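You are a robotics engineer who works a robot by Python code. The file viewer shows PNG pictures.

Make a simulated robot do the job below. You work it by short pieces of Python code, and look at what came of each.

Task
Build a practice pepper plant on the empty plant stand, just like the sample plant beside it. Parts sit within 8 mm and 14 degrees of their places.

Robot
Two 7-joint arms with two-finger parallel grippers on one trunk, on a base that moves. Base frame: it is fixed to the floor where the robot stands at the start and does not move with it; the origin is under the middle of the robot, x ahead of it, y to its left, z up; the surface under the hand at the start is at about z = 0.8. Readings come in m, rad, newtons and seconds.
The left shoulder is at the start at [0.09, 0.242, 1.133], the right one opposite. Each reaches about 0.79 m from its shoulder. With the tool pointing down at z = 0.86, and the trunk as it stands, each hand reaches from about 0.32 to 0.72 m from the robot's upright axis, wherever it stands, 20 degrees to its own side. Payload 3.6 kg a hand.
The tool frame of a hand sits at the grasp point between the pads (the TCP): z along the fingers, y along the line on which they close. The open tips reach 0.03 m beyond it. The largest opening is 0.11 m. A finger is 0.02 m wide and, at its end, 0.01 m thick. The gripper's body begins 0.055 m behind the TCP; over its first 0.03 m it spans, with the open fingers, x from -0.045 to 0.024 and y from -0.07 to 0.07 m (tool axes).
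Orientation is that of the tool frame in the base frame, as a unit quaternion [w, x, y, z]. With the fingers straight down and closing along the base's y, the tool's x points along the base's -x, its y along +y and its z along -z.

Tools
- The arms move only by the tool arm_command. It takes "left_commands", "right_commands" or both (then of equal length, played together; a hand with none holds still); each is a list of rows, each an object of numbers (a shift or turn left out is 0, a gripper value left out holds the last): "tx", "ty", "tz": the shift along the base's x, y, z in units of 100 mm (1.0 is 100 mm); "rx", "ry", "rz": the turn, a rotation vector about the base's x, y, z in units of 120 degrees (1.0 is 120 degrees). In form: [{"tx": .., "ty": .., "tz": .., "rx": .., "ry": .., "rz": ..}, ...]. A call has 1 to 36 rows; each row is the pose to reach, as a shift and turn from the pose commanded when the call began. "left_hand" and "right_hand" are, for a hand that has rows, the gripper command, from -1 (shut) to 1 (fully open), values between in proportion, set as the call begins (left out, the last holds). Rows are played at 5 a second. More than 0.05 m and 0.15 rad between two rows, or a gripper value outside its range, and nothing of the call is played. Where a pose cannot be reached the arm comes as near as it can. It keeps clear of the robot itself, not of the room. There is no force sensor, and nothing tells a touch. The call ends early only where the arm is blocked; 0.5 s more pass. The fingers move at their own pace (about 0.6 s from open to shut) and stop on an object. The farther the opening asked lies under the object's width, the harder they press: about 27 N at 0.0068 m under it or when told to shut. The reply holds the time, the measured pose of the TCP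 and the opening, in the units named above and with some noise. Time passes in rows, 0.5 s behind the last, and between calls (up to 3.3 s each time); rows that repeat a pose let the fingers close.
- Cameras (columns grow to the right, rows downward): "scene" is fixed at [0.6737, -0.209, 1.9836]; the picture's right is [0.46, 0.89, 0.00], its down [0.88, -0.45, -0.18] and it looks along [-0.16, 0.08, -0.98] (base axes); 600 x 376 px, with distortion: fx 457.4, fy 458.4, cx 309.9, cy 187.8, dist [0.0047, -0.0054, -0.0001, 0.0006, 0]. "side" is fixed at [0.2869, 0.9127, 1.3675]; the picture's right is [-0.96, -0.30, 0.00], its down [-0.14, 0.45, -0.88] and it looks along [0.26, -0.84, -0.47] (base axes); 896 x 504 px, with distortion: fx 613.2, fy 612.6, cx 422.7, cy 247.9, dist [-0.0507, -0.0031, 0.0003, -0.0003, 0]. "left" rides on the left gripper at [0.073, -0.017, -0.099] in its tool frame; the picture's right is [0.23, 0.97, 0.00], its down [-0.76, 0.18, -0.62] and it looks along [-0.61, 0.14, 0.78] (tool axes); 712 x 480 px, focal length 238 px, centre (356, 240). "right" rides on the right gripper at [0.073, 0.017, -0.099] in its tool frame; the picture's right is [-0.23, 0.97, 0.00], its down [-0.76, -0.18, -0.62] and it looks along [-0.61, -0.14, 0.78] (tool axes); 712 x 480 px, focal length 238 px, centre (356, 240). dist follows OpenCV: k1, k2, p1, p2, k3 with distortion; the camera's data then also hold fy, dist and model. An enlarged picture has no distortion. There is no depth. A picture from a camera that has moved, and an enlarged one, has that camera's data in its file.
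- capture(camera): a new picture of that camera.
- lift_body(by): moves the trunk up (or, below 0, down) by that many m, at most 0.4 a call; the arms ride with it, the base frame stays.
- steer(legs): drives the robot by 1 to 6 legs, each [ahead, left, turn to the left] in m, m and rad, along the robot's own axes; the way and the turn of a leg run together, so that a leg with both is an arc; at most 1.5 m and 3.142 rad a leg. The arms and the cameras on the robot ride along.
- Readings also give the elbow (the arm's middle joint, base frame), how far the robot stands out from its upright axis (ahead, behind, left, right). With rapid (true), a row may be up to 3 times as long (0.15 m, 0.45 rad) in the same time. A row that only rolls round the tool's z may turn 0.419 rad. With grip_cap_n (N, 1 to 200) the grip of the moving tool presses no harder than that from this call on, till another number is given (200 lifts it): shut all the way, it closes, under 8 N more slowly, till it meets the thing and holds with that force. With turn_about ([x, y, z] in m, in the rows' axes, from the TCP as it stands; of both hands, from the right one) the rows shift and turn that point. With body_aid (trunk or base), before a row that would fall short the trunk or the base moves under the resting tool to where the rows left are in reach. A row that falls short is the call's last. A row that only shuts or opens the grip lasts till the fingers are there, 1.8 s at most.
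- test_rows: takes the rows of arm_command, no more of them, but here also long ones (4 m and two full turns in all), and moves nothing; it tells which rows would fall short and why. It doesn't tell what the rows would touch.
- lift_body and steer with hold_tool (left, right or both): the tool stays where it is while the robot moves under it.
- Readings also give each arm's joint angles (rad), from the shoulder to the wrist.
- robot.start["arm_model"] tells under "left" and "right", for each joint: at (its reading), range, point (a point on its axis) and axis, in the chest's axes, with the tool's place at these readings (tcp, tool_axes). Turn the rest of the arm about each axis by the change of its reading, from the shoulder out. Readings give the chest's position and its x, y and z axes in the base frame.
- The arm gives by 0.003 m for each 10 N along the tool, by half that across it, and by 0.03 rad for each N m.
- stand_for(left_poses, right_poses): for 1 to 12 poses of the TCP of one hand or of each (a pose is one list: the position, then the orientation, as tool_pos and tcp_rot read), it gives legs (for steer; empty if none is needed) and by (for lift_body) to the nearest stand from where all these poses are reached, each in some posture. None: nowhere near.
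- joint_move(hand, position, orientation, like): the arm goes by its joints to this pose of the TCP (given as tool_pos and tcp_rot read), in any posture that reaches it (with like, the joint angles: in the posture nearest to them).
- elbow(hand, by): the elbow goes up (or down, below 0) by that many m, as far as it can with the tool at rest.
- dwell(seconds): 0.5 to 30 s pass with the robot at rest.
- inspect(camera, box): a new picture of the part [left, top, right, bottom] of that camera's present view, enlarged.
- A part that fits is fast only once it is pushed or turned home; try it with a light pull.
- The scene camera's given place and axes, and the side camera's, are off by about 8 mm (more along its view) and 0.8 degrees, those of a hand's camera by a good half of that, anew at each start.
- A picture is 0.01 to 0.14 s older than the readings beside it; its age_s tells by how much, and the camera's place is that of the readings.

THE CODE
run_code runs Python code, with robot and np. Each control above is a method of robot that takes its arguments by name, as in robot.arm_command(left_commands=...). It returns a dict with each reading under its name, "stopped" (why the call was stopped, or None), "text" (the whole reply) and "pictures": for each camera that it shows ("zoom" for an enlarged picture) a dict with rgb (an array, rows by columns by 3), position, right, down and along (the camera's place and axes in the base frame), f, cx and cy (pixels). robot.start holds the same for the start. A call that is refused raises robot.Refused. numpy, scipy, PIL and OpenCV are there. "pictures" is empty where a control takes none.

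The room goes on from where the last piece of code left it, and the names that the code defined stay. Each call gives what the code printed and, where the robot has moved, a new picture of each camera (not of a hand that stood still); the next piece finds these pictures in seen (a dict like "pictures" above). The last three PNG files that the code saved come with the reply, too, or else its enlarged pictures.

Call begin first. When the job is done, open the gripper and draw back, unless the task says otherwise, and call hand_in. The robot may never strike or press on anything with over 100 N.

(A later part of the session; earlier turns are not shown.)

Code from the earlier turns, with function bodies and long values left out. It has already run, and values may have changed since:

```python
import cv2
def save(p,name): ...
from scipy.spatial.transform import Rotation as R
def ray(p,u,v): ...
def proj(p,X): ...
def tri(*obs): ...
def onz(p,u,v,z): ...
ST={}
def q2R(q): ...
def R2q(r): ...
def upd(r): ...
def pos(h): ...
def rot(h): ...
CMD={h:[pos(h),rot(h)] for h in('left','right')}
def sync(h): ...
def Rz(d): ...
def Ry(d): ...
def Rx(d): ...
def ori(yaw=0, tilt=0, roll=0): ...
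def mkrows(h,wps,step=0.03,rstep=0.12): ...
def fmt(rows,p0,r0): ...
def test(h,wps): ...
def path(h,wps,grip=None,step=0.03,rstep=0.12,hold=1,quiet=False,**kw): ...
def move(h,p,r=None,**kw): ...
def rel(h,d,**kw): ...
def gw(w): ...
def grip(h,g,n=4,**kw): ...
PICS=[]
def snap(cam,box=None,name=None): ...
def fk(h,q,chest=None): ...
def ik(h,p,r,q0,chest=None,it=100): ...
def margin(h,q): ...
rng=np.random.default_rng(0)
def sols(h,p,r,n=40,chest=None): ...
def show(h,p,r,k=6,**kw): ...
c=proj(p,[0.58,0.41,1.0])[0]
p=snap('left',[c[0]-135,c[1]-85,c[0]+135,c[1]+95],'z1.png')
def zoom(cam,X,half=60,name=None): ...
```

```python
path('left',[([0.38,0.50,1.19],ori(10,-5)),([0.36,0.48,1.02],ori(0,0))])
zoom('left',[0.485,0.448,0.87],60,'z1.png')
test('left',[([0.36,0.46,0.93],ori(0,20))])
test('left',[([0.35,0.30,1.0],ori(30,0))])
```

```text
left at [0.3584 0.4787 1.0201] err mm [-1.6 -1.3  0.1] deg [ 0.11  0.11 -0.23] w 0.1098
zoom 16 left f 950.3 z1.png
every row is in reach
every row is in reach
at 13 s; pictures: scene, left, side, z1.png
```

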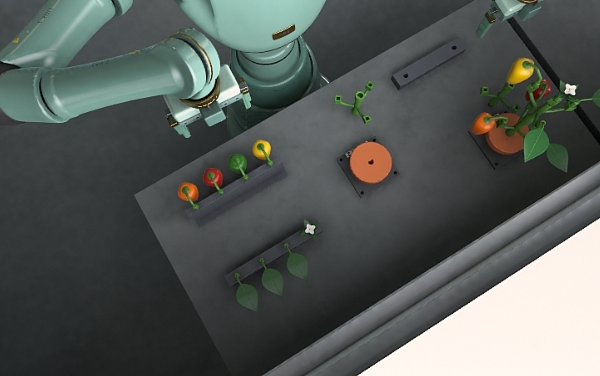

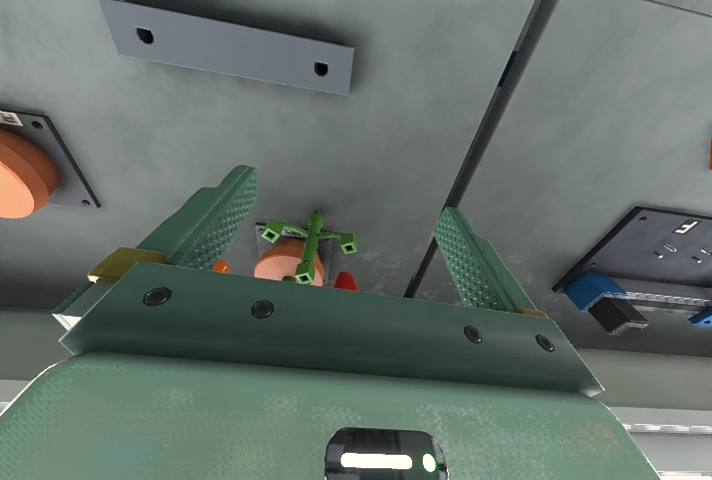

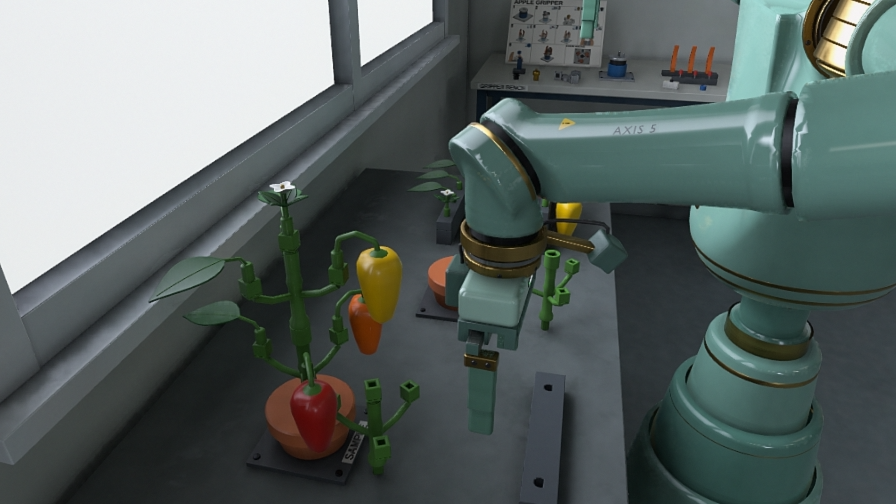

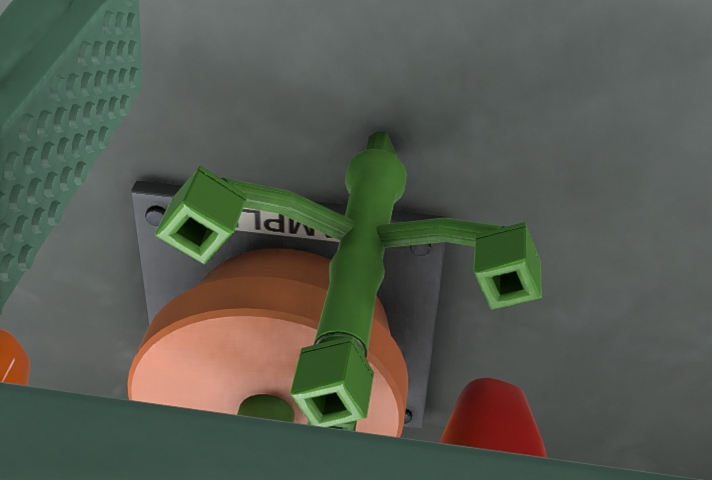

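```python
move('left',[0.37,0.47,0.95],ori(0,25))
zoom('left',[0.485,0.448,0.87],75,'z1.png')
path('left',[([0.36,0.45,1.03],ori(0,10)),([0.38,0.32,1.05],ori(35,5))])
zoom('left',[0.485,0.448,0.87],60,'z2.png')
move('left',[0.42,0.20,1.06],ori(-10,0))
zoom('left',[0.494,0.058,0.83],50,'z3.png')
```

```text
left at [0.3709 0.4683 0.9508] err mm [ 0.9 -1.7  0.8] deg [0.22 0.18 0.05] w 0.1098
zoom 18 left f 760.3 z1.png
left at [0.3792 0.3193 1.0509] err mm [-0.8 -0.7  0.9] deg [0.14 0.23 0.21] w 0.1098
zoom 20 left f 950.3 z2.png
left at [0.4197 0.1984 1.0597] err mm [-0.3 -1.6 -0.3] deg [ 0.1  -0.12  0.02] w 0.1098
zoom 22 left f 1140.4 z3.png
at 19 s; pictures: scene, left, side, z1.png, z2.png, z3.png
```

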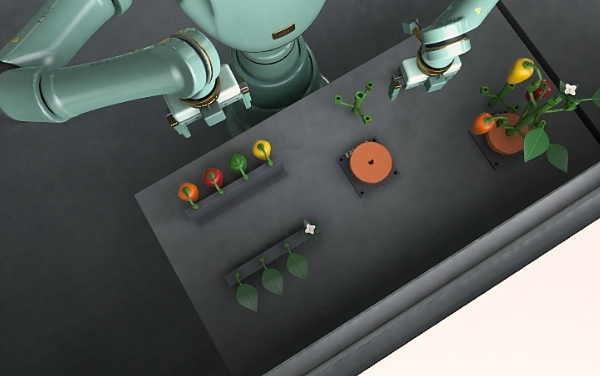

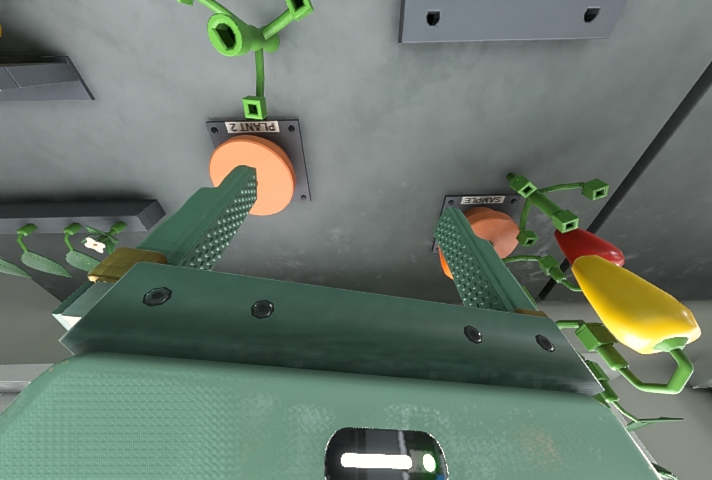

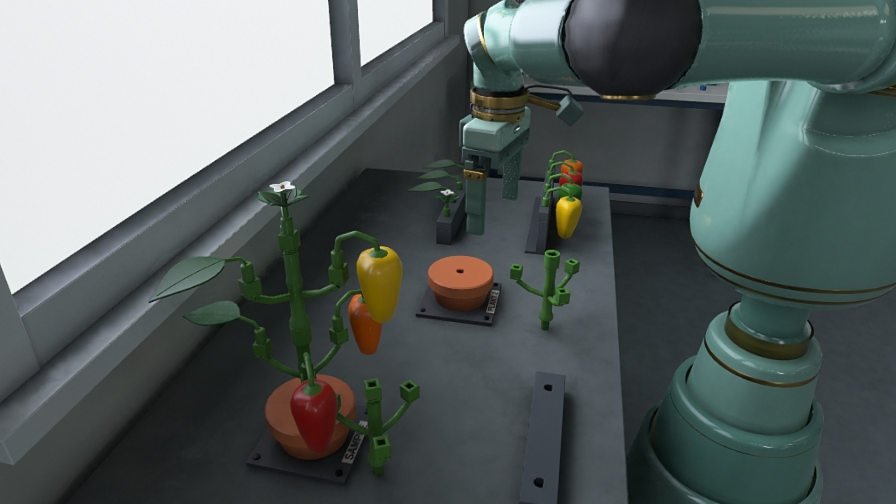

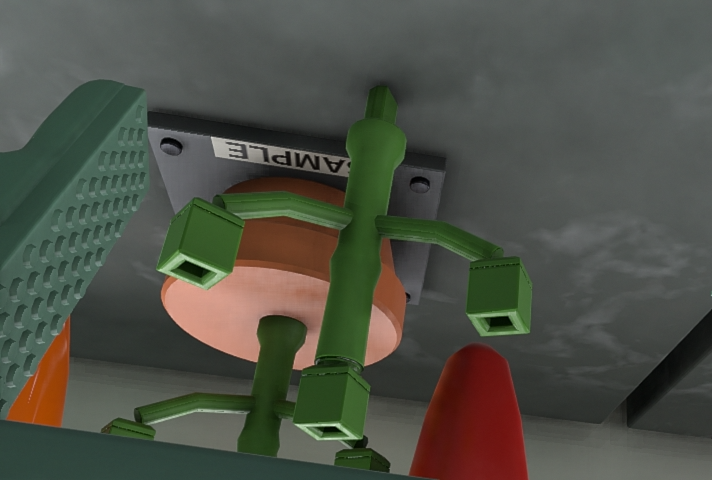

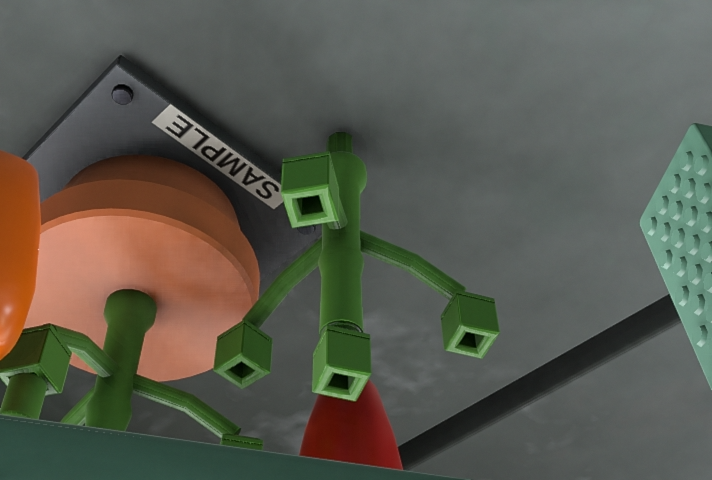

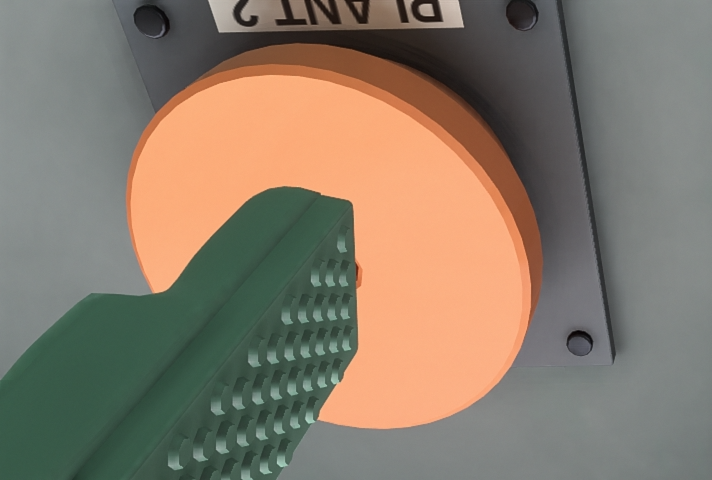

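```python
POT=np.array([0.494,0.058,0.854]);SA=np.array([0.343,0.097,0.89])
move('left',[0.42,0.11,1.03],ori(-10,-5))
zoom('left',POT-[0,0,.02],60,'z1.png')
zoom('left',SA,75,'z2.png')
move('left',[0.52,0.07,0.96],ori(-10,-10))
zoom('left',POT,40,'z3.png')
zoom('left',POT-[0,0,.02],85)
```

```text
left at [0.4214 0.1097 1.0308] err mm [ 1.4 -0.3  0.8] deg [ 0.25 -0.07 -0.01] w 0.1098
zoom 24 left f 950.3 z1.png
zoom 26 left f 760.3 z2.png
left at [0.52   0.0685 0.9625] err mm [ 0.  -1.5  2.5] deg [0.17 0.01 0.08] w 0.1098
zoom 28 left f 1421.5 z3.png
zoom 30 left f 670.8 None
at 22 s; pictures: scene, left, side, z1.png, z2.png, z3.png
```

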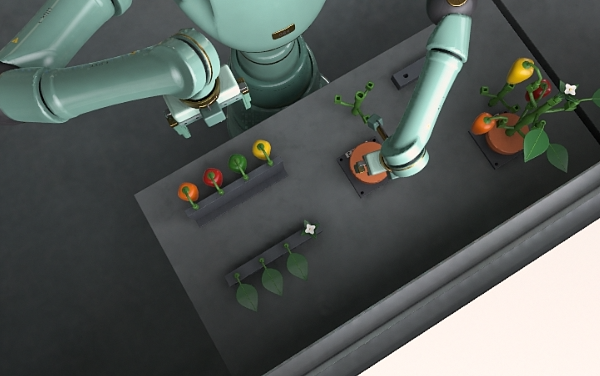

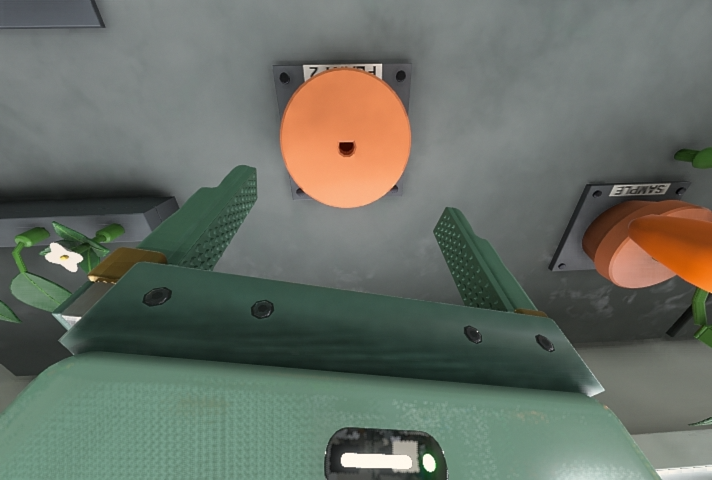

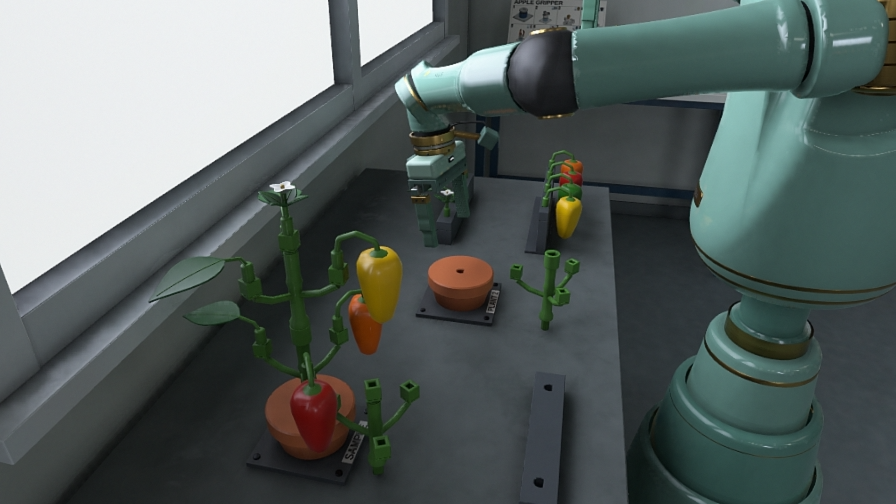

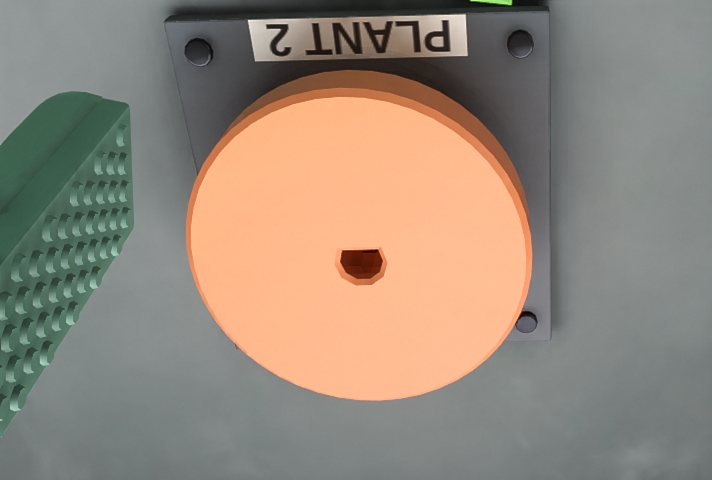

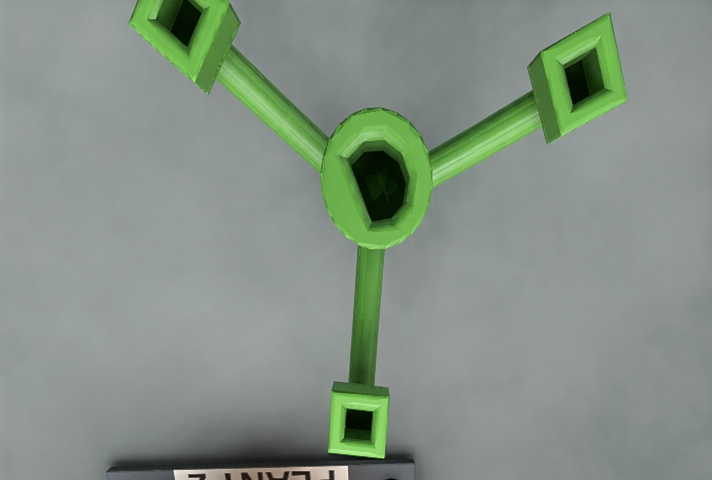

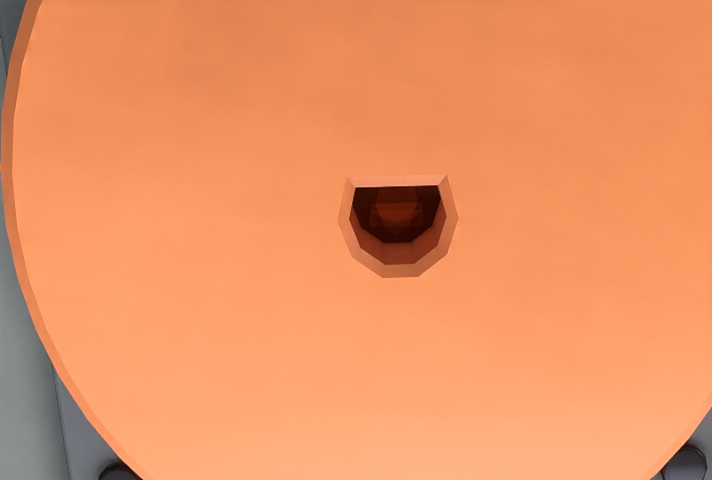

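```python
path('left',[([0.49,0.07,1.0],ori(-10,0)),([0.49,0.08,1.0],ori(-80,0))])
zoom('left',POT-[0,0,.02],70,'z1.png')
zoom('left',POT,40)
move('left',[0.50,0.07,1.0],ori(-150,0))
zoom('left',POT-[0,0,.02],70,'z2.png')
zoom('left',POT,40)
move('left',[0.40,0.12,1.02],ori(-150,0))
zoom('left',SA,60,'z3.png')
```

```text
left at [0.4894 0.0778 1.0018] err mm [-0.6 -2.2  1.8] deg [-0.29 -0.35 -0.43] w 0.1098
zoom 32 left f 813.3 z1.png
zoom 34 left f 1421.5 None
left at [0.5004 0.0689 1.0027] err mm [ 0.4 -1.1  2.7] deg [-0.47 -0.01 -0.34] w 0.1098
zoom 36 left f 814.6 z2.png
zoom 38 left f 1421.5 None
left at [0.4001 0.1206 1.022 ] err mm [0.1 0.6 2. ] deg [-0.55 -0.15 -0.09] w 0.1098
zoom 40 left f 950.3 z3.png
at 29 s; pictures: scene, left, side, z1.png, z2.png, z3.png
```

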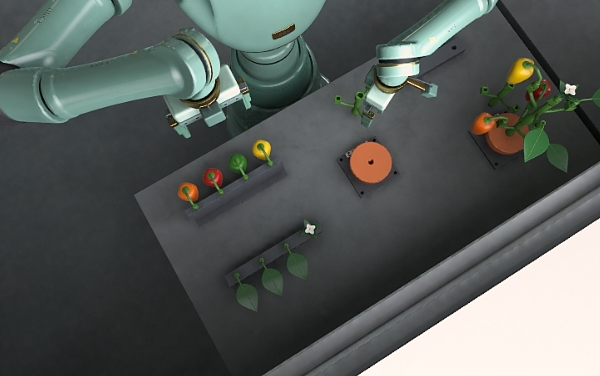

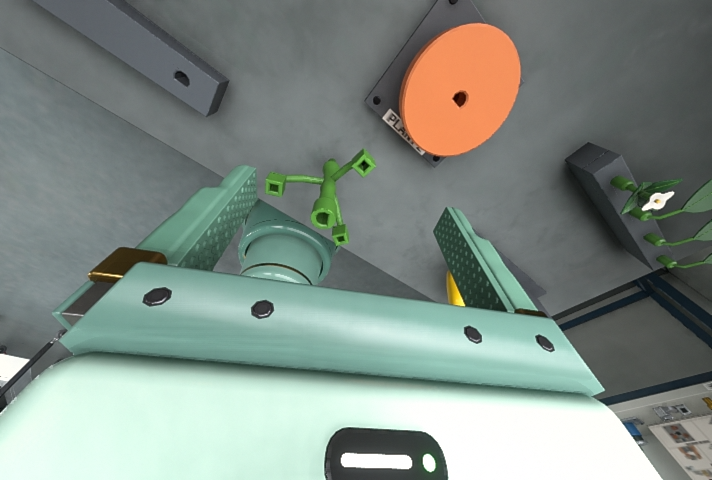

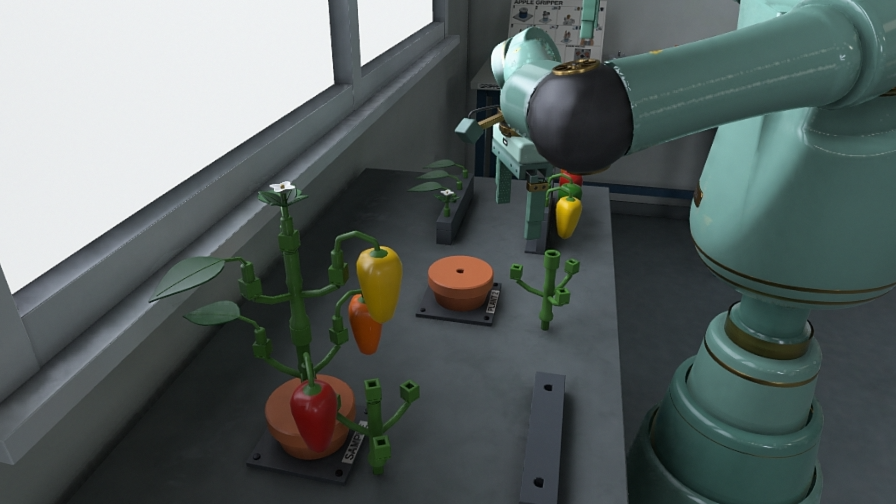

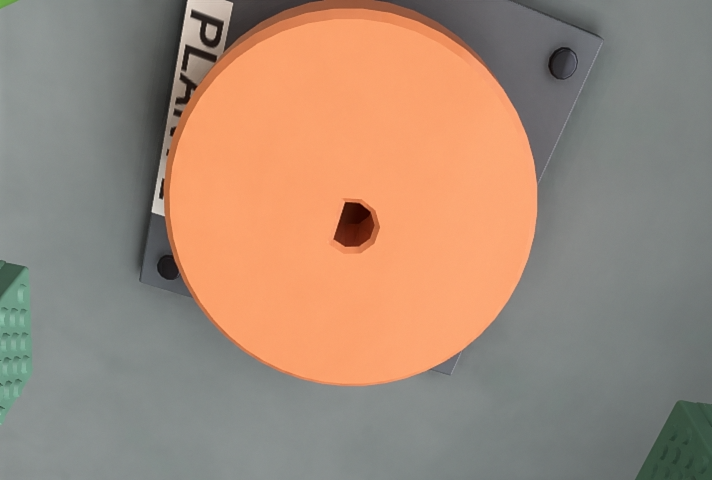

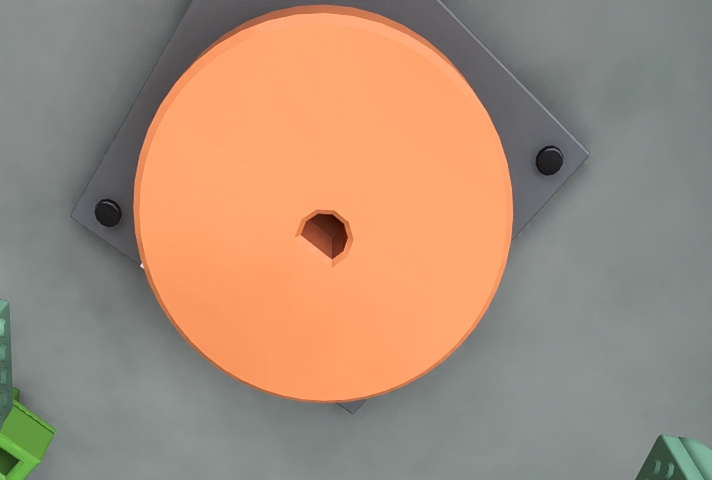

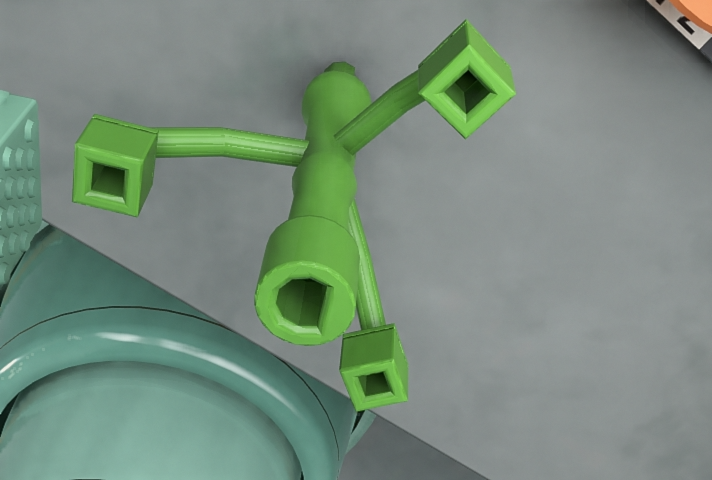

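```python
move('left',[0.35,0.10,1.02],ori(-90,0))
zoom('left',SA,65,'z1.png')
move('left',[0.35,0.22,0.95],ori(-80,20))
zoom('left',SA-[0,0,0.02],70,'z2.png')
path('left',[([0.35,0.22,1.02],ori(-70,10)),([0.33,0.11,1.02],ori(-10,-5))])
zoom('left',SA,65,'z3.png')
```

```text
left at [0.3497 0.0989 1.0208] err mm [-0.3 -1.1  0.8] deg [ 0.16 -0.32  0.16] w 0.1098
zoom 42 left f 876.5 z1.png
left at [0.3496 0.2222 0.9531] err mm [-0.4  2.2  3.1] deg [ 0.24 -0.21 -0.07] w 0.1098
zoom 44 left f 813.3 z2.png
left at [0.3311 0.1088 1.0202] err mm [ 1.1 -1.2  0.2] deg [ 0.47 -0.09 -0.02] w 0.1098
zoom 46 left f 877.2 z3.png
at 35 s; pictures: scene, left, side, z1.png, z2.png, z3.png
```

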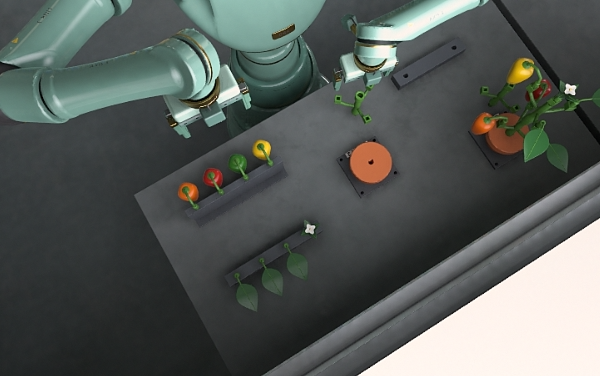

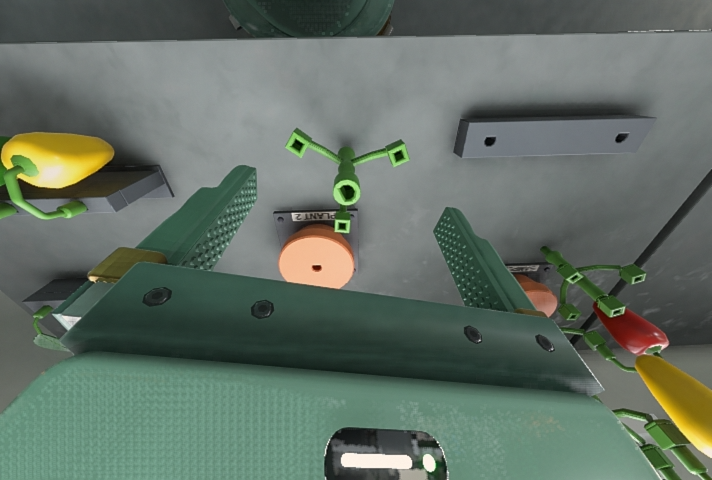

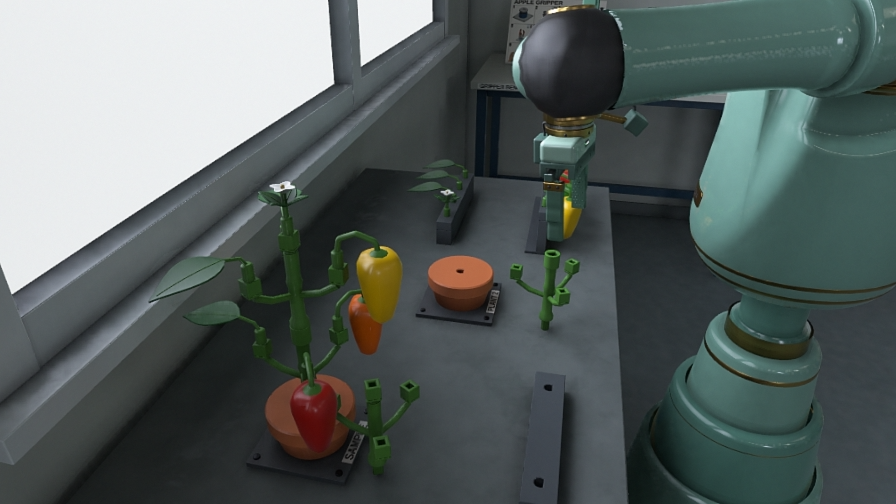

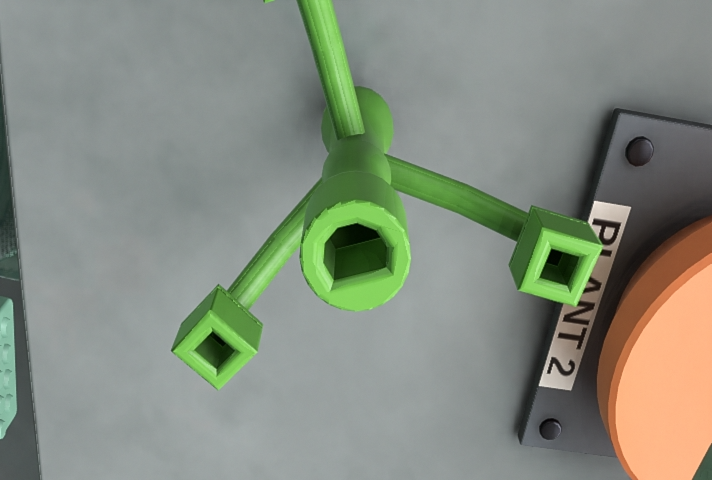

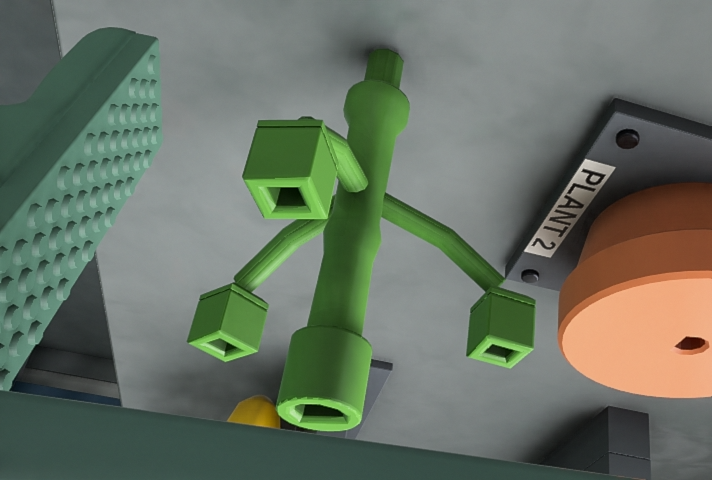

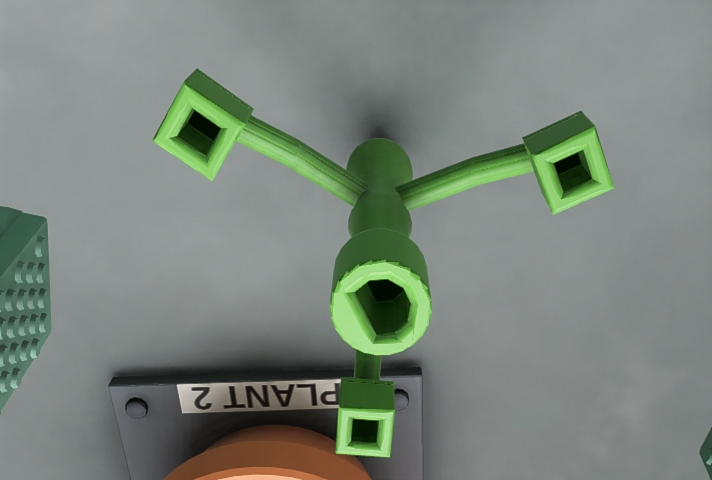

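```python
from scipy.optimize import least_squares
CAL={c:np.zeros(6) for c in('left','right','scene','side')}
def cor(p,cal=None):
    cal=CAL[p['cam']] if cal is None else cal
    M=np.stack([p['right'],p['down'],p['along']],1)
    u,_,vt=np.linalg.svd(M);M=u@vt
    q=dict(p);q['position']=p['position']+M@cal[:3]
    M2=M@R.from_rotvec(cal[3:6]).as_matrix()
    q['right'],q['down'],q['along']=M2.T
    return q
def diagc(c):
    c=np.array([[a,b,1.] for a,b in c]);x=np.cross(np.cross(c[0],c[2]),np.cross(c[1],c[3]));return x[:2]/x[2]
Q={26:dict(a1=[(331,395),(389,396),(386,458),(328,453)],a2=[(541,54),(611,13),(627,99),(556,136)]),
40:dict(a2=[(77,147),(141,154),(136,216),(73,204)],a1=[(467,54),(515,93),(467,138),(420,98)],a3=[(347,365),(400,358),(409,402),(355,411)]),
42:dict(a1=[(540,227),(600,244),(579,305),(521,289)],a3=[(213,311),(259,348),(219,390),(172,351)]),
44:dict(a2=[(244,177),(313,177),(328,219),(265,219)],a3=[(218,325),(261,344),(228,362),(188,344)],a1=[(484,334),(534,347),(516,368),(467,356)]),
46:dict(a3=[(186,83),(246,125),(212,181),(153,139)],a2=[(535,153),(595,126),(614,189),(554,214)],a1=[(338,407),(394,408),(391,458),(335,455)]),
12:dict(b1=[(190,28),(233,84),(192,133),(146,76)],b2=[(487,208),(540,205),(553,268),(498,276)],b0=[(276,247),(337,238),(352,310),(292,319)]),
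16:dict(b1=[(190,201),(235,226),(204,263),(157,236)],b2=[(480,266),(531,254),(542,297),(492,308)],b0=[(292,390),(353,379),(367,418),(308,428)]),
18:dict(b1=[(185,250),(231,270),(204,288),(157,269)],b2=[(469,313),(519,308),(530,333),(479,336)],b0=[(294,421),(354,416),(364,439),(307,440)]),
20:dict(b1=[(282,190),(329,183),(334,222),(291,227)],b2=[(466,316),(498,336),(481,359),(445,339)],b0=[(320,365),(369,371),(359,401),(312,394)],b3=[(236,349),(271,366),(246,389),(214,371)])}
OBS=[(i,n,diagc(c)) for i,d in Q.items() for n,c in d.items()]
OBS+=[(12,'b3',(285,450)),(14,'b3',(488,149)),
 (24,'hl',(339,247)),(24,'hr',(383,246)),(28,'hl',(346,177)),(28,'hr',(447,174)),(32,'hr',(343,197)),(32,'hl',(329,241)),(36,'hr',(295,235)),(36,'hl',(333,266))]
def bundle(OBS,cams,verbose=True):
    names=sorted({o[1] for o in OBS});X0=[]
    for n in names: X0.append(tri(*[(cor(PICS[i]),*uv) for i,m,uv in OBS if m==n])[0])
    def unpack(x):
        cal=dict(CAL)
        for k,c in enumerate(cams): cal[c]=x[6*k:6*k+6]
        return cal,dict(zip(names,x[6*len(cams):].reshape(-1,3)))
    def res(x):
        cal,X=unpack(x);out=[];cp={}
        for i,n,uv in OBS:
            if i not in cp: cp[i]=cor(PICS[i],cal[PICS[i]['cam']])
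            out.append(proj(cp[i],X[n])[0]-uv)
        pr=[np.r_[cal[c][:3]/0.008,cal[c][3:]/0.015] for c in cams]
        return np.concatenate(out+pr)
    s=least_squares(res,np.r_[np.concatenate([CAL[c] for c in cams]),np.ravel(X0)],x_scale=0.001,loss='soft_l1',f_scale=2)
    cal,X=unpack(s.x);rr=res(s.x)[:2*len(OBS)].reshape(-1,2)
    cov=np.linalg.inv(s.jac.T@s.jac);sdv=np.sqrt(np.diag(cov))*max(1,rr.std())
    for k,c in enumerate(cams): CAL[c]=cal[c].copy();print(c,(cal[c][:3]*1000).round(2),np.degrees(cal[c][3:]).round(3),'+-',(sdv[6*k:6*k+3]*1000).round(2),np.degrees(sdv[6*k+3:6*k+6]).round(3))
    if verbose:
        for (i,n,uv),e in zip(OBS,rr): print(i,n,e.round(1),end='; ')
    print('\nrms',rr.std())
    for n in names: print(n,X[n])
    return X
X=bundle(OBS,['left'])
for i in (12,16,18,20,24,26,28,32,36,40,42,44,46):
    p=PICS[i];T=p['tr'].as_matrix();M=np.stack([p['right'],p['down'],p['along']],1)
    print(i,(T.T@(p['position']-p['tp'])*1000).round(1),np.degrees(R.from_matrix(T.T@M).as_rotvec()).round(2))
```

```text
left [ 0.91 -1.85  6.33] [-0.558  0.294  0.51 ] +- [0.78 1.26 1.52] [0.18  0.183 0.095]
26 a1 [3.8 0.2]; 26 a2 [7.  1.2]; 40 a2 [ 3.5 -0.1]; 40 a1 [ 1.8 -1.2]; 40 a3 [-1.5 -0.8]; 42 a1 [0.  0.1]; 42 a3 [ 0.9 -0.5]; 44 a2 [-0.5  0.7]; 44 a3 [1.9 2.7]; 44 a1 [-1.5  2.2]; 46 a3 [-1.4 -2.2]; 46 a2 [-0.1 -3.1]; 46 a1 [-0.4 -3.7]; 12 b1 [0.  0.5]; 12 b2 [ 1.3 -0.8]; 12 b0 [0.3 0.6]; 16 b1 [-2.4  1.1]; 16 b2 [-3.1  1. ]; 16 b0 [-2.2  0.9]; 18 b1 [1.1 0.1]; 18 b2 [ 1.4 -1.3]; 18 b0 [0.8 0.3]; 20 b1 [ 2.1 -2. ]; 20 b2 [-1.2  1. ]; 20 b0 [ 1.6 -2.4]; 20 b3 [ 2.3 -0.4]; 12 b3 [-0.9  1.2]; 14 b3 [-0.3 -0.8]; 24 hl [-0.2 -0.3]; 24 hr [ 0.  -0.5]; 28 hl [-0.5  0.5]; 28 hr [-0.9  1.1]; 32 hr [ 0.2 -0.8]; 32 hl [-0.2  0.3]; 36 hr [-3.5  0.7]; 36 hl [-3.6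 -0.5]; 
rms 1.7657806815974382
a1 [0.3961 0.1032 0.9011]
a2 [0.3212 0.153  0.9008]
a3 [0.3163 0.063  0.9006]
b0 [0.4936 0.4529 0.9334]
b1 [0.4674 0.4083 0.9002]
b2 [0.4673 0.4982 0.9001]
b3 [0.5449 0.4532 0.9001]
hl [0.4882 0.0598 0.855 ]
hr [0.4873 0.0736 0.855 ]
12 [ 73.8 -16.9 -98.6] [-32.63 -25.75  73.75]
16 [ 73.2 -17.5 -98.5] [-32.52 -25.62  73.68]
18 [ 75.1 -16.7 -99.2] [-32.36 -25.64  73.67]
20 [ 73.4 -17.3 -98.6] [-32.65 -25.86  73.75]
24 [ 73.7 -18.  -98.3] [-32.35 -25.77  73.79]
26 [ 73.7 -18.  -98.3] [-32.35 -25.77  73.79]
28 [ 73.7 -16.6 -98.1] [-32.5  -25.72  73.82]
32 [ 74.1 -17.3 -97.8] [-32.44 -25.54  73.6 ]
36 [ 73.3 -17.3 -97.3] [-32.76 -25.65  73.78]
40 [ 72.  -17.5 -98.2] [-32.4  -25.92  73.79]
42 [ 73.2 -18.5 -99.2] [-32.55 -25.87  73.87]
44 [ 75.  -18.2 -98.8] [-32.63 -25.71  73.74]
46 [ 73.4 -17.1 -99. ] [-32.54 -25.84  73.67]
at 35 s; pictures: none, as the robot has not moved
```

```python
MNT={}
def mount(cam):
    ps=[p for p in PICS if p['cam']==cam]
    t=np.mean([p['tr'].inv().apply(p['position']-p['tp']) for p in ps],0)
    r=R.from_matrix([p['tr'].as_matrix().T@np.stack([p['right'],p['down'],p['along']],1) for p in ps]).mean()
    return t,r
MNT['left']=mount('left');print(MNT['left'][0])
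MODE=[0,0]
def cor(p,cal=None):
    cal=CAL[p['cam']] if cal is None else cal
    M=np.stack([p['right'],p['down'],p['along']],1)
    u,_,vt=np.linalg.svd(M);M=u@vt;P=p['position']
    if p['cam'] in MNT:
        t,r=MNT[p['cam']]
        if MODE[0]: P=P+MODE[0]*(p['tp']+p['tr'].apply(t)-P)
        if MODE[1]: M=M@R.from_rotvec(MODE[1]*R.from_matrix(M.T@(p['tr']*r).as_matrix()).as_rotvec()).as_matrix()
    q=dict(p);q['position']=P+M@cal[:3]
    M2=M@R.from_rotvec(cal[3:6]).as_matrix()
    q['right'],q['down'],q['along']=M2.T
    return q
for m in([1,1],[1,0],[0,1],[0.5,0.5]):
    MODE[:]=m;print('MODE',m);X=bundle(OBS,['left'],m==[1,1])
```

```text
[ 0.0737 -0.0172 -0.0984]
MODE [1, 1]
left [2.99 1.12 1.07] [-0.794 -0.264  0.74 ] +- [0.84 1.09 1.3 ] [0.168 0.207 0.084]
26 a1 [-1.7  0.4]; 26 a2 [ 0.1 -1. ]; 40 a2 [0.6 0.2]; 40 a1 [-1.9 -1.7]; 40 a3 [-4.3 -1.7]; 42 a1 [-3.1  1.4]; 42 a3 [-4.6  0.3]; 44 a2 [1.8 0.1]; 44 a3 [4.9 0.3]; 44 a1 [1.9 0.8]; 46 a3 [-1.7  0.7]; 46 a2 [ 0.4 -0.2]; 46 a1 [ 0.9 -0.2]; 12 b1 [0.2 0.5]; 12 b2 [ 2.6 -0.7]; 12 b0 [0.3 0.6]; 16 b1 [-1.6  0.2]; 16 b2 [-2.9  0.5]; 16 b0 [-2.1  0.1]; 18 b1 [0.8 0.6]; 18 b2 [ 0.4 -1.5]; 18 b0 [0.7 0.3]; 20 b1 [ 0.9 -1.5]; 20 b2 [-1.5  2.3]; 20 b0 [ 1.  -0.9]; 20 b3 [ 1.4 -0.3]; 12 b3 [-0.7  1. ]; 14 b3 [-0.2 -0.9]; 24 hl [-3.1 -0.3]; 24 hr [-3.  -0.6]; 28 hl [ 0.5 -0.1]; 28 hr [0.5 0.2]; 32 hr [ 3.  -2.4]; 32 hl [ 3.  -1.3]; 36 hr [0.6 2.8]; 36 hl [0.4 1.4]; 
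rms 1.671040062609234
a1 [0.3975 0.1033 0.906 ]
a2 [0.3221 0.1538 0.9057]
a3 [0.3165 0.0631 0.9051]
b0 [0.494  0.4518 0.9393]
b1 [0.4675 0.4072 0.9057]
b2 [0.4682 0.4976 0.9057]
b3 [0.5457 0.4515 0.9056]
hl [0.4889 0.0597 0.8626]
hr [0.4881 0.0735 0.8626]
MODE [1, 0]
left [2.68 1.   2.44] [-0.656 -0.165  0.66 ] +- [0.75 1.03 1.25] [0.161 0.182 0.08 ]

rms 1.529411856081205
a1 [0.3972 0.1033 0.9054]
a2 [0.3221 0.1535 0.905 ]
a3 [0.3168 0.0631 0.9046]
b0 [0.4943 0.4522 0.9376]
b1 [0.4678 0.4075 0.9042]
b2 [0.4683 0.4979 0.9041]
b3 [0.5457 0.4521 0.9049]
hl [0.4888 0.0595 0.8606]
hr [0.488  0.0733 0.8605]
MODE [0, 1]
left [ 1.47 -2.13  5.26] [-0.734  0.114  0.598] +- [0.69 1.15 1.34] [0.162 0.168 0.086]

rms 1.629446317828733
a1 [0.3965 0.1031 0.9014]
a2 [0.3213 0.1532 0.9009]
a3 [0.3161 0.063  0.9007]
b0 [0.4934 0.4523 0.9347]
b1 [0.4672 0.4077 0.9013]
b2 [0.4673 0.4977 0.9014]
b3 [0.545  0.4523 0.9005]
hl [0.4881 0.0599 0.8566]
hr [0.4872 0.0737 0.8569]
MODE [0.5, 0.5]
left [ 2.02 -0.41  3.92] [-0.661 -0.007  0.63 ] +- [0.6 0.9 1.1] [0.134 0.147 0.07 ]

rms 1.3530462834347174
a1 [0.3968 0.1032 0.9034]
a2 [0.3217 0.1534 0.9031]
a3 [0.3165 0.063  0.9026]
b0 [0.4938 0.4523 0.9362]
b1 [0.4674 0.4077 0.9028]
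b2 [0.4677 0.4978 0.9027]
b3 [0.5453 0.4522 0.9026]
hl [0.4885 0.0597 0.8586]
hr [0.4877 0.0735 0.8585]
at 35 s; pictures: none, as the robot has not moved
```

```python
def rep(h='left'):
    p=robot.capture(camera=h)['pictures'][h]
    P,T,_,_=fk(h,ST[h+'_joint angles'])
    print('t',ST['t'],'tcp',pos(h),'fk-tcp',((P-pos(h))*1000).round(1),'cam',p['position'],p['along'],'in tool',(rot(h).inv().apply(p['position']-pos(h))*1000).round(1),'fk',(T.T@(p['position']-P)*1000).round(1),ST['chest position'])
rep()
for i in range(3):
    upd(robot.dwell(seconds=1));rep()
for d in ([0.01,0,0],[-0.01,0,0],[0,0.01,0],[0,-0.01,0],[0,0,0.01],[0,0,-0.01]):
    rel('left',d);rep()
```

```text
t 35.4 tcp [0.3311 0.1088 1.0202] fk-tcp [ 0.6 -0.6  1. ] cam [0.2645 0.1023 1.1251] [ 0.555   0.0534 -0.8301] in tool [ 73.4 -17.1 -99. ] fk [ 73.9 -16.6 -98. ] [0.0272, -0.0008, 1.2897]
t 36.4 tcp [0.3311 0.1093 1.0203] fk-tcp [ 0.  -0.6  0.7] cam [0.2646 0.1034 1.1247] [ 0.555   0.0485 -0.8305] in tool [ 73.3 -16.8 -98.5] fk [ 73.3 -16.3 -97.8] [0.0272, -0.0005, 1.2897]
t 37.4 tcp [0.3312 0.1093 1.0203] fk-tcp [-0.1 -0.6  0.7] cam [0.2646 0.1034 1.1248] [ 0.5551  0.0485 -0.8304] in tool [ 73.2 -16.8 -98.8] fk [ 73.3 -16.3 -97.9] [0.0272, -0.0005, 1.2897]
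t 38.4 tcp [0.3311 0.1093 1.0203] fk-tcp [ 0.  -0.6  0.7] cam [0.2646 0.1034 1.1248] [ 0.5551  0.0485 -0.8304] in tool [ 73.1 -16.8 -98.8] fk [ 73.3 -16.3 -97.9] [0.0272, -0.0005, 1.2897]
left at [0.3408 0.1091 1.0194] err mm [ 0.8 -0.9 -0.6] deg [ 0.35 -0.08 -0.24] w 0.1098
t 39.2 tcp [0.3408 0.1091 1.0194] fk-tcp [ 0.2 -0.4  0.9] cam [0.2737 0.1026 1.1241] [ 0.5538  0.0493 -0.8313] in tool [ 73.7 -17.7 -98.8] fk [ 74.  -17.2 -97.8] [0.0271, -0.0005, 1.2897]
left at [0.331  0.1085 1.0202] err mm [ 1.  -1.5  0.2] deg [ 0.35 -0.2  -0.12] w 0.1098
t 39.7 tcp [0.331  0.1085 1.0202] fk-tcp [-0.5 -0.7  1.3] cam [0.2635 0.1026 1.125 ] [ 0.5563  0.0508 -0.8294] in tool [ 74.1 -17.  -99. ] fk [ 73.7 -16.4 -97.6] [0.0269, -0.0005, 1.2897]
left at [0.3284 0.1186 1.021 ] err mm [-1.6 -1.4  1. ] deg [ 0.24 -0.07 -0.12] w 0.1098
t 40.3 tcp [0.3284 0.1186 1.021 ] fk-tcp [ 1.5 -0.2  0.1] cam [0.2609 0.1143 1.1251] [ 0.556   0.0471 -0.8298] in tool [ 74.5 -15.6 -98.1] fk [ 75.8 -15.7 -98. ] [0.027, 0.0001, 1.2897]
left at [0.3298 0.1088 1.0209] err mm [-0.2 -1.2  0.9] deg [ 0.37  0.03 -0.12] w 0.1098
t 41.1 tcp [0.3298 0.1088 1.0209] fk-tcp [0.1 0.2 0.7] cam [0.2627 0.1034 1.1251] [ 0.5548  0.0502 -0.8305] in tool [ 74.1 -16.5 -98.1] fk [ 73.9 -16.7 -97.6] [0.0271, -0.0002, 1.2897]
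left at [0.329  0.1085 1.0319] err mm [-1.  -1.5  1.9] deg [ 0.36 -0.08 -0.12] w 0.1098
t 41.6 tcp [0.329  0.1085 1.0319] fk-tcp [-0.1 -0.6  0.3] cam [0.2608 0.1029 1.1359] [ 0.5555  0.0491 -0.8301] in tool [ 74.9 -16.8 -98. ] fk [ 74.7 -16.3 -97.9] [0.027, -0.0004, 1.2897]
left at [0.3287 0.1085 1.0216] err mm [-1.3 -1.5  1.6] deg [ 0.37  0.03 -0.12] w 0.1098
t 42.3 tcp [0.3287 0.1085 1.0216] fk-tcp [ 0.7  0.4 -0.4] cam [0.2613 0.1028 1.1251] [ 0.5558  0.0507 -0.8298] in tool [ 74.3 -16.8 -97.4] fk [ 74.7 -17.4 -97.9] [0.0272, -0.0005, 1.2897]
at 42 s; pictures: scene, side
```

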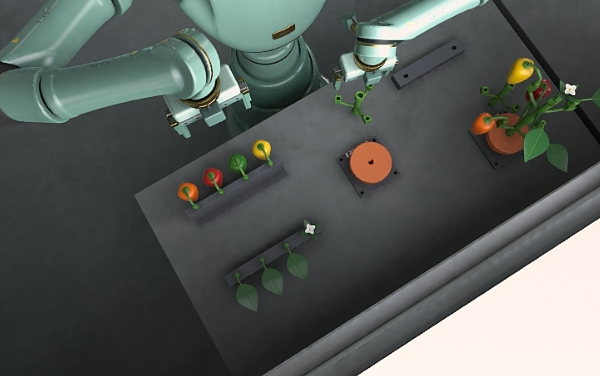

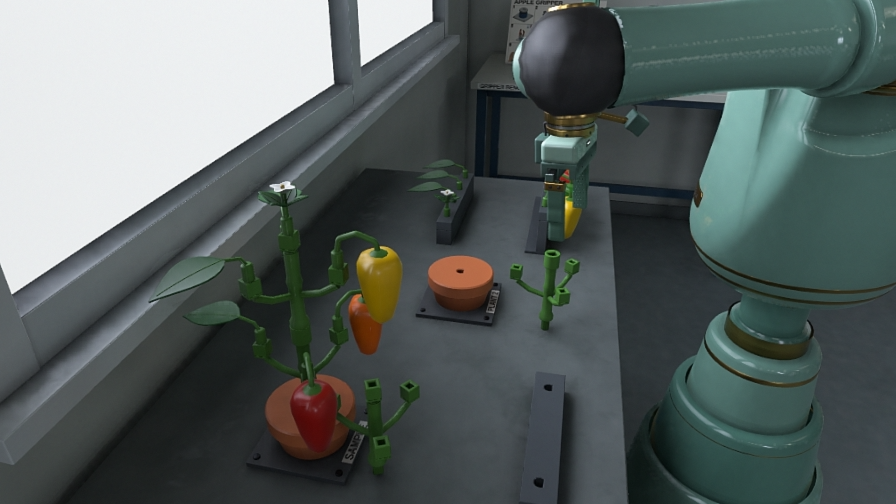

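```python
def snap(cam,box=None,name=None):
    r=robot.capture(camera=cam) if box is None else robot.inspect(camera=cam,box=[int(round(b)) for b in box])
    p=dict(r['pictures'][cam if box is None else 'zoom']);p['cam']=cam
    if cam in('left','right'):
        p['tp']=pos(cam);p['tr']=rot(cam);p['q']=np.array(ST[cam+'_joint angles']);P,T,_,_=fk(cam,p['q']);p['fp']=P;p['fr']=R.from_matrix(T);p['cp'],p['cr']=CMD[cam]
    p['t']=ST['t'];p['id']=len(PICS);PICS.append(p)
    if name: save(p,name)
    return p
def settle(s=1.0): upd(robot.dwell(seconds=s))
def alt(p,P,r):
    t,m=MNT[p['cam']];q=dict(p);q['position']=P+r.apply(t);q['right'],q['down'],q['along']=(r*m).as_matrix().T;return q
base=CMD['left'][0].copy();rec=[]
Xs=np.array([[0.3217,0.1534,0.903],[0.3165,0.063,0.903],[0.3968,0.1032,0.903]])
for k in range(12):
    move('left',base+rng.normal(0,0.008,3),quiet=True);move('left',base,quiet=True);settle(1.0)
    rec.append(snap('left',[250,110,446,242]))
g0=cv2.cvtColor(rec[0]['rgb'],cv2.COLOR_RGB2GRAY).astype(np.float32)
pts=proj(cor(rec[0]),Xs).astype(np.float32);print(pts)
E={k:[] for k in('img','cam','tcp','fk','cmd')}
for p in rec:
    g=cv2.cvtColor(p['rgb'],cv2.COLOR_RGB2GRAY)
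    nx,st,_=cv2.calcOpticalFlowPyrLK(g0.astype(np.uint8),g,pts,None,winSize=(51,51))
    E['img'].append(nx.ravel());E['cam'].append(proj(p,Xs).ravel());E['tcp'].append(proj(alt(p,p['tp'],p['tr']),Xs).ravel());E['fk'].append(proj(alt(p,p['fp'],p['fr']),Xs).ravel());E['cmd'].append(proj(alt(p,p['cp'],p['cr']),Xs).ravel())
E={k:np.array(v) for k,v in E.items()}
print('img std',E['img'].std(0))
for k in('cam','tcp','fk','cmd'): print(k,(E[k]-E['img']).std(0))
print(rec[0]['f'])
for p in rec: print(((p['tp']-p['cp'])*1000).round(1),((p['fp']-p['cp'])*1000).round(1),((p['position']-rec[0]['position'])*1000).round(1),p['along'])
```

```text
[[547.6088 171.627 ]
 [180.5676 136.8975]
 [342.489  424.9811]]
img std [2.3844 2.2665 2.6514 2.3914 2.059  1.7378]
cam [2.8273 2.5926 2.9263 2.6763 2.4008 2.1804]
tcp [2.4788 2.1618 2.4083 2.2476 2.0793 1.7747]
fk [1.3642 2.7201 1.7455 2.6685 1.3274 2.2523]
cmd [2.3844 2.2665 2.6514 2.3914 2.059  1.7378]
863.1
[-0.8 -2.8  1.4] [-0.  -2.4  2.3] [0. 0. 0.] [ 0.553   0.0482 -0.8318]
[ 0.5 -0.8  0.7] [ 0.2 -1.5  2. ] [1.  2.3 0.4] [ 0.5546  0.0506 -0.8305]
[ 0.6 -2.   0.2] [ 1.  -2.3  2.2] [ 0.2  0.2 -0.7] [ 0.5541  0.0499 -0.8309]
[ 2.3 -1.6  0.8] [ 2.2 -1.7  2.2] [ 0.8  1.5 -1.3] [ 0.5539  0.0495 -0.8311]
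[ 0.1 -1.6  2.1] [ 1.5 -1.7  2.6] [0.4 1.4 0.7] [ 0.5541  0.0484 -0.831 ]
[ 0.1 -1.   1.3] [ 1.  -1.7  2.5] [0.2 1.3 0.5] [ 0.5542  0.0484 -0.8309]
[ 0.6 -2.5  3. ] [ 0.6 -3.4  3.4] [ 0.7 -0.1  0. ] [ 0.5544  0.051  -0.8308]
[ 0.8 -1.6  2.4] [-0.5 -1.7  3.7] [0.6 1.8 0.8] [ 0.5547  0.0507 -0.8306]
[-0.9 -0.6  1.9] [-0.4 -1.   2.8] [0.8 1.5 0.1] [ 0.5547  0.0496 -0.8305]
[ 1.8 -1.8  0.9] [ 0.6 -1.2  2.8] [ 0.9  2.9 -0.5] [ 0.5547  0.0497 -0.8306]
[ 0.5 -0.7  1.6] [-0.1 -1.1  2.9] [0.4 1.8 0.1] [ 0.5553  0.051  -0.8301]
[-0.2  0.7  2.9] [-0.8  0.5  1.6] [0.  3.6 0.9] [ 0.5537  0.0478 -0.8314]
at 71 s; pictures: scene, side, 159_zoom.png, 163_zoom.png, 167_zoom.png
```

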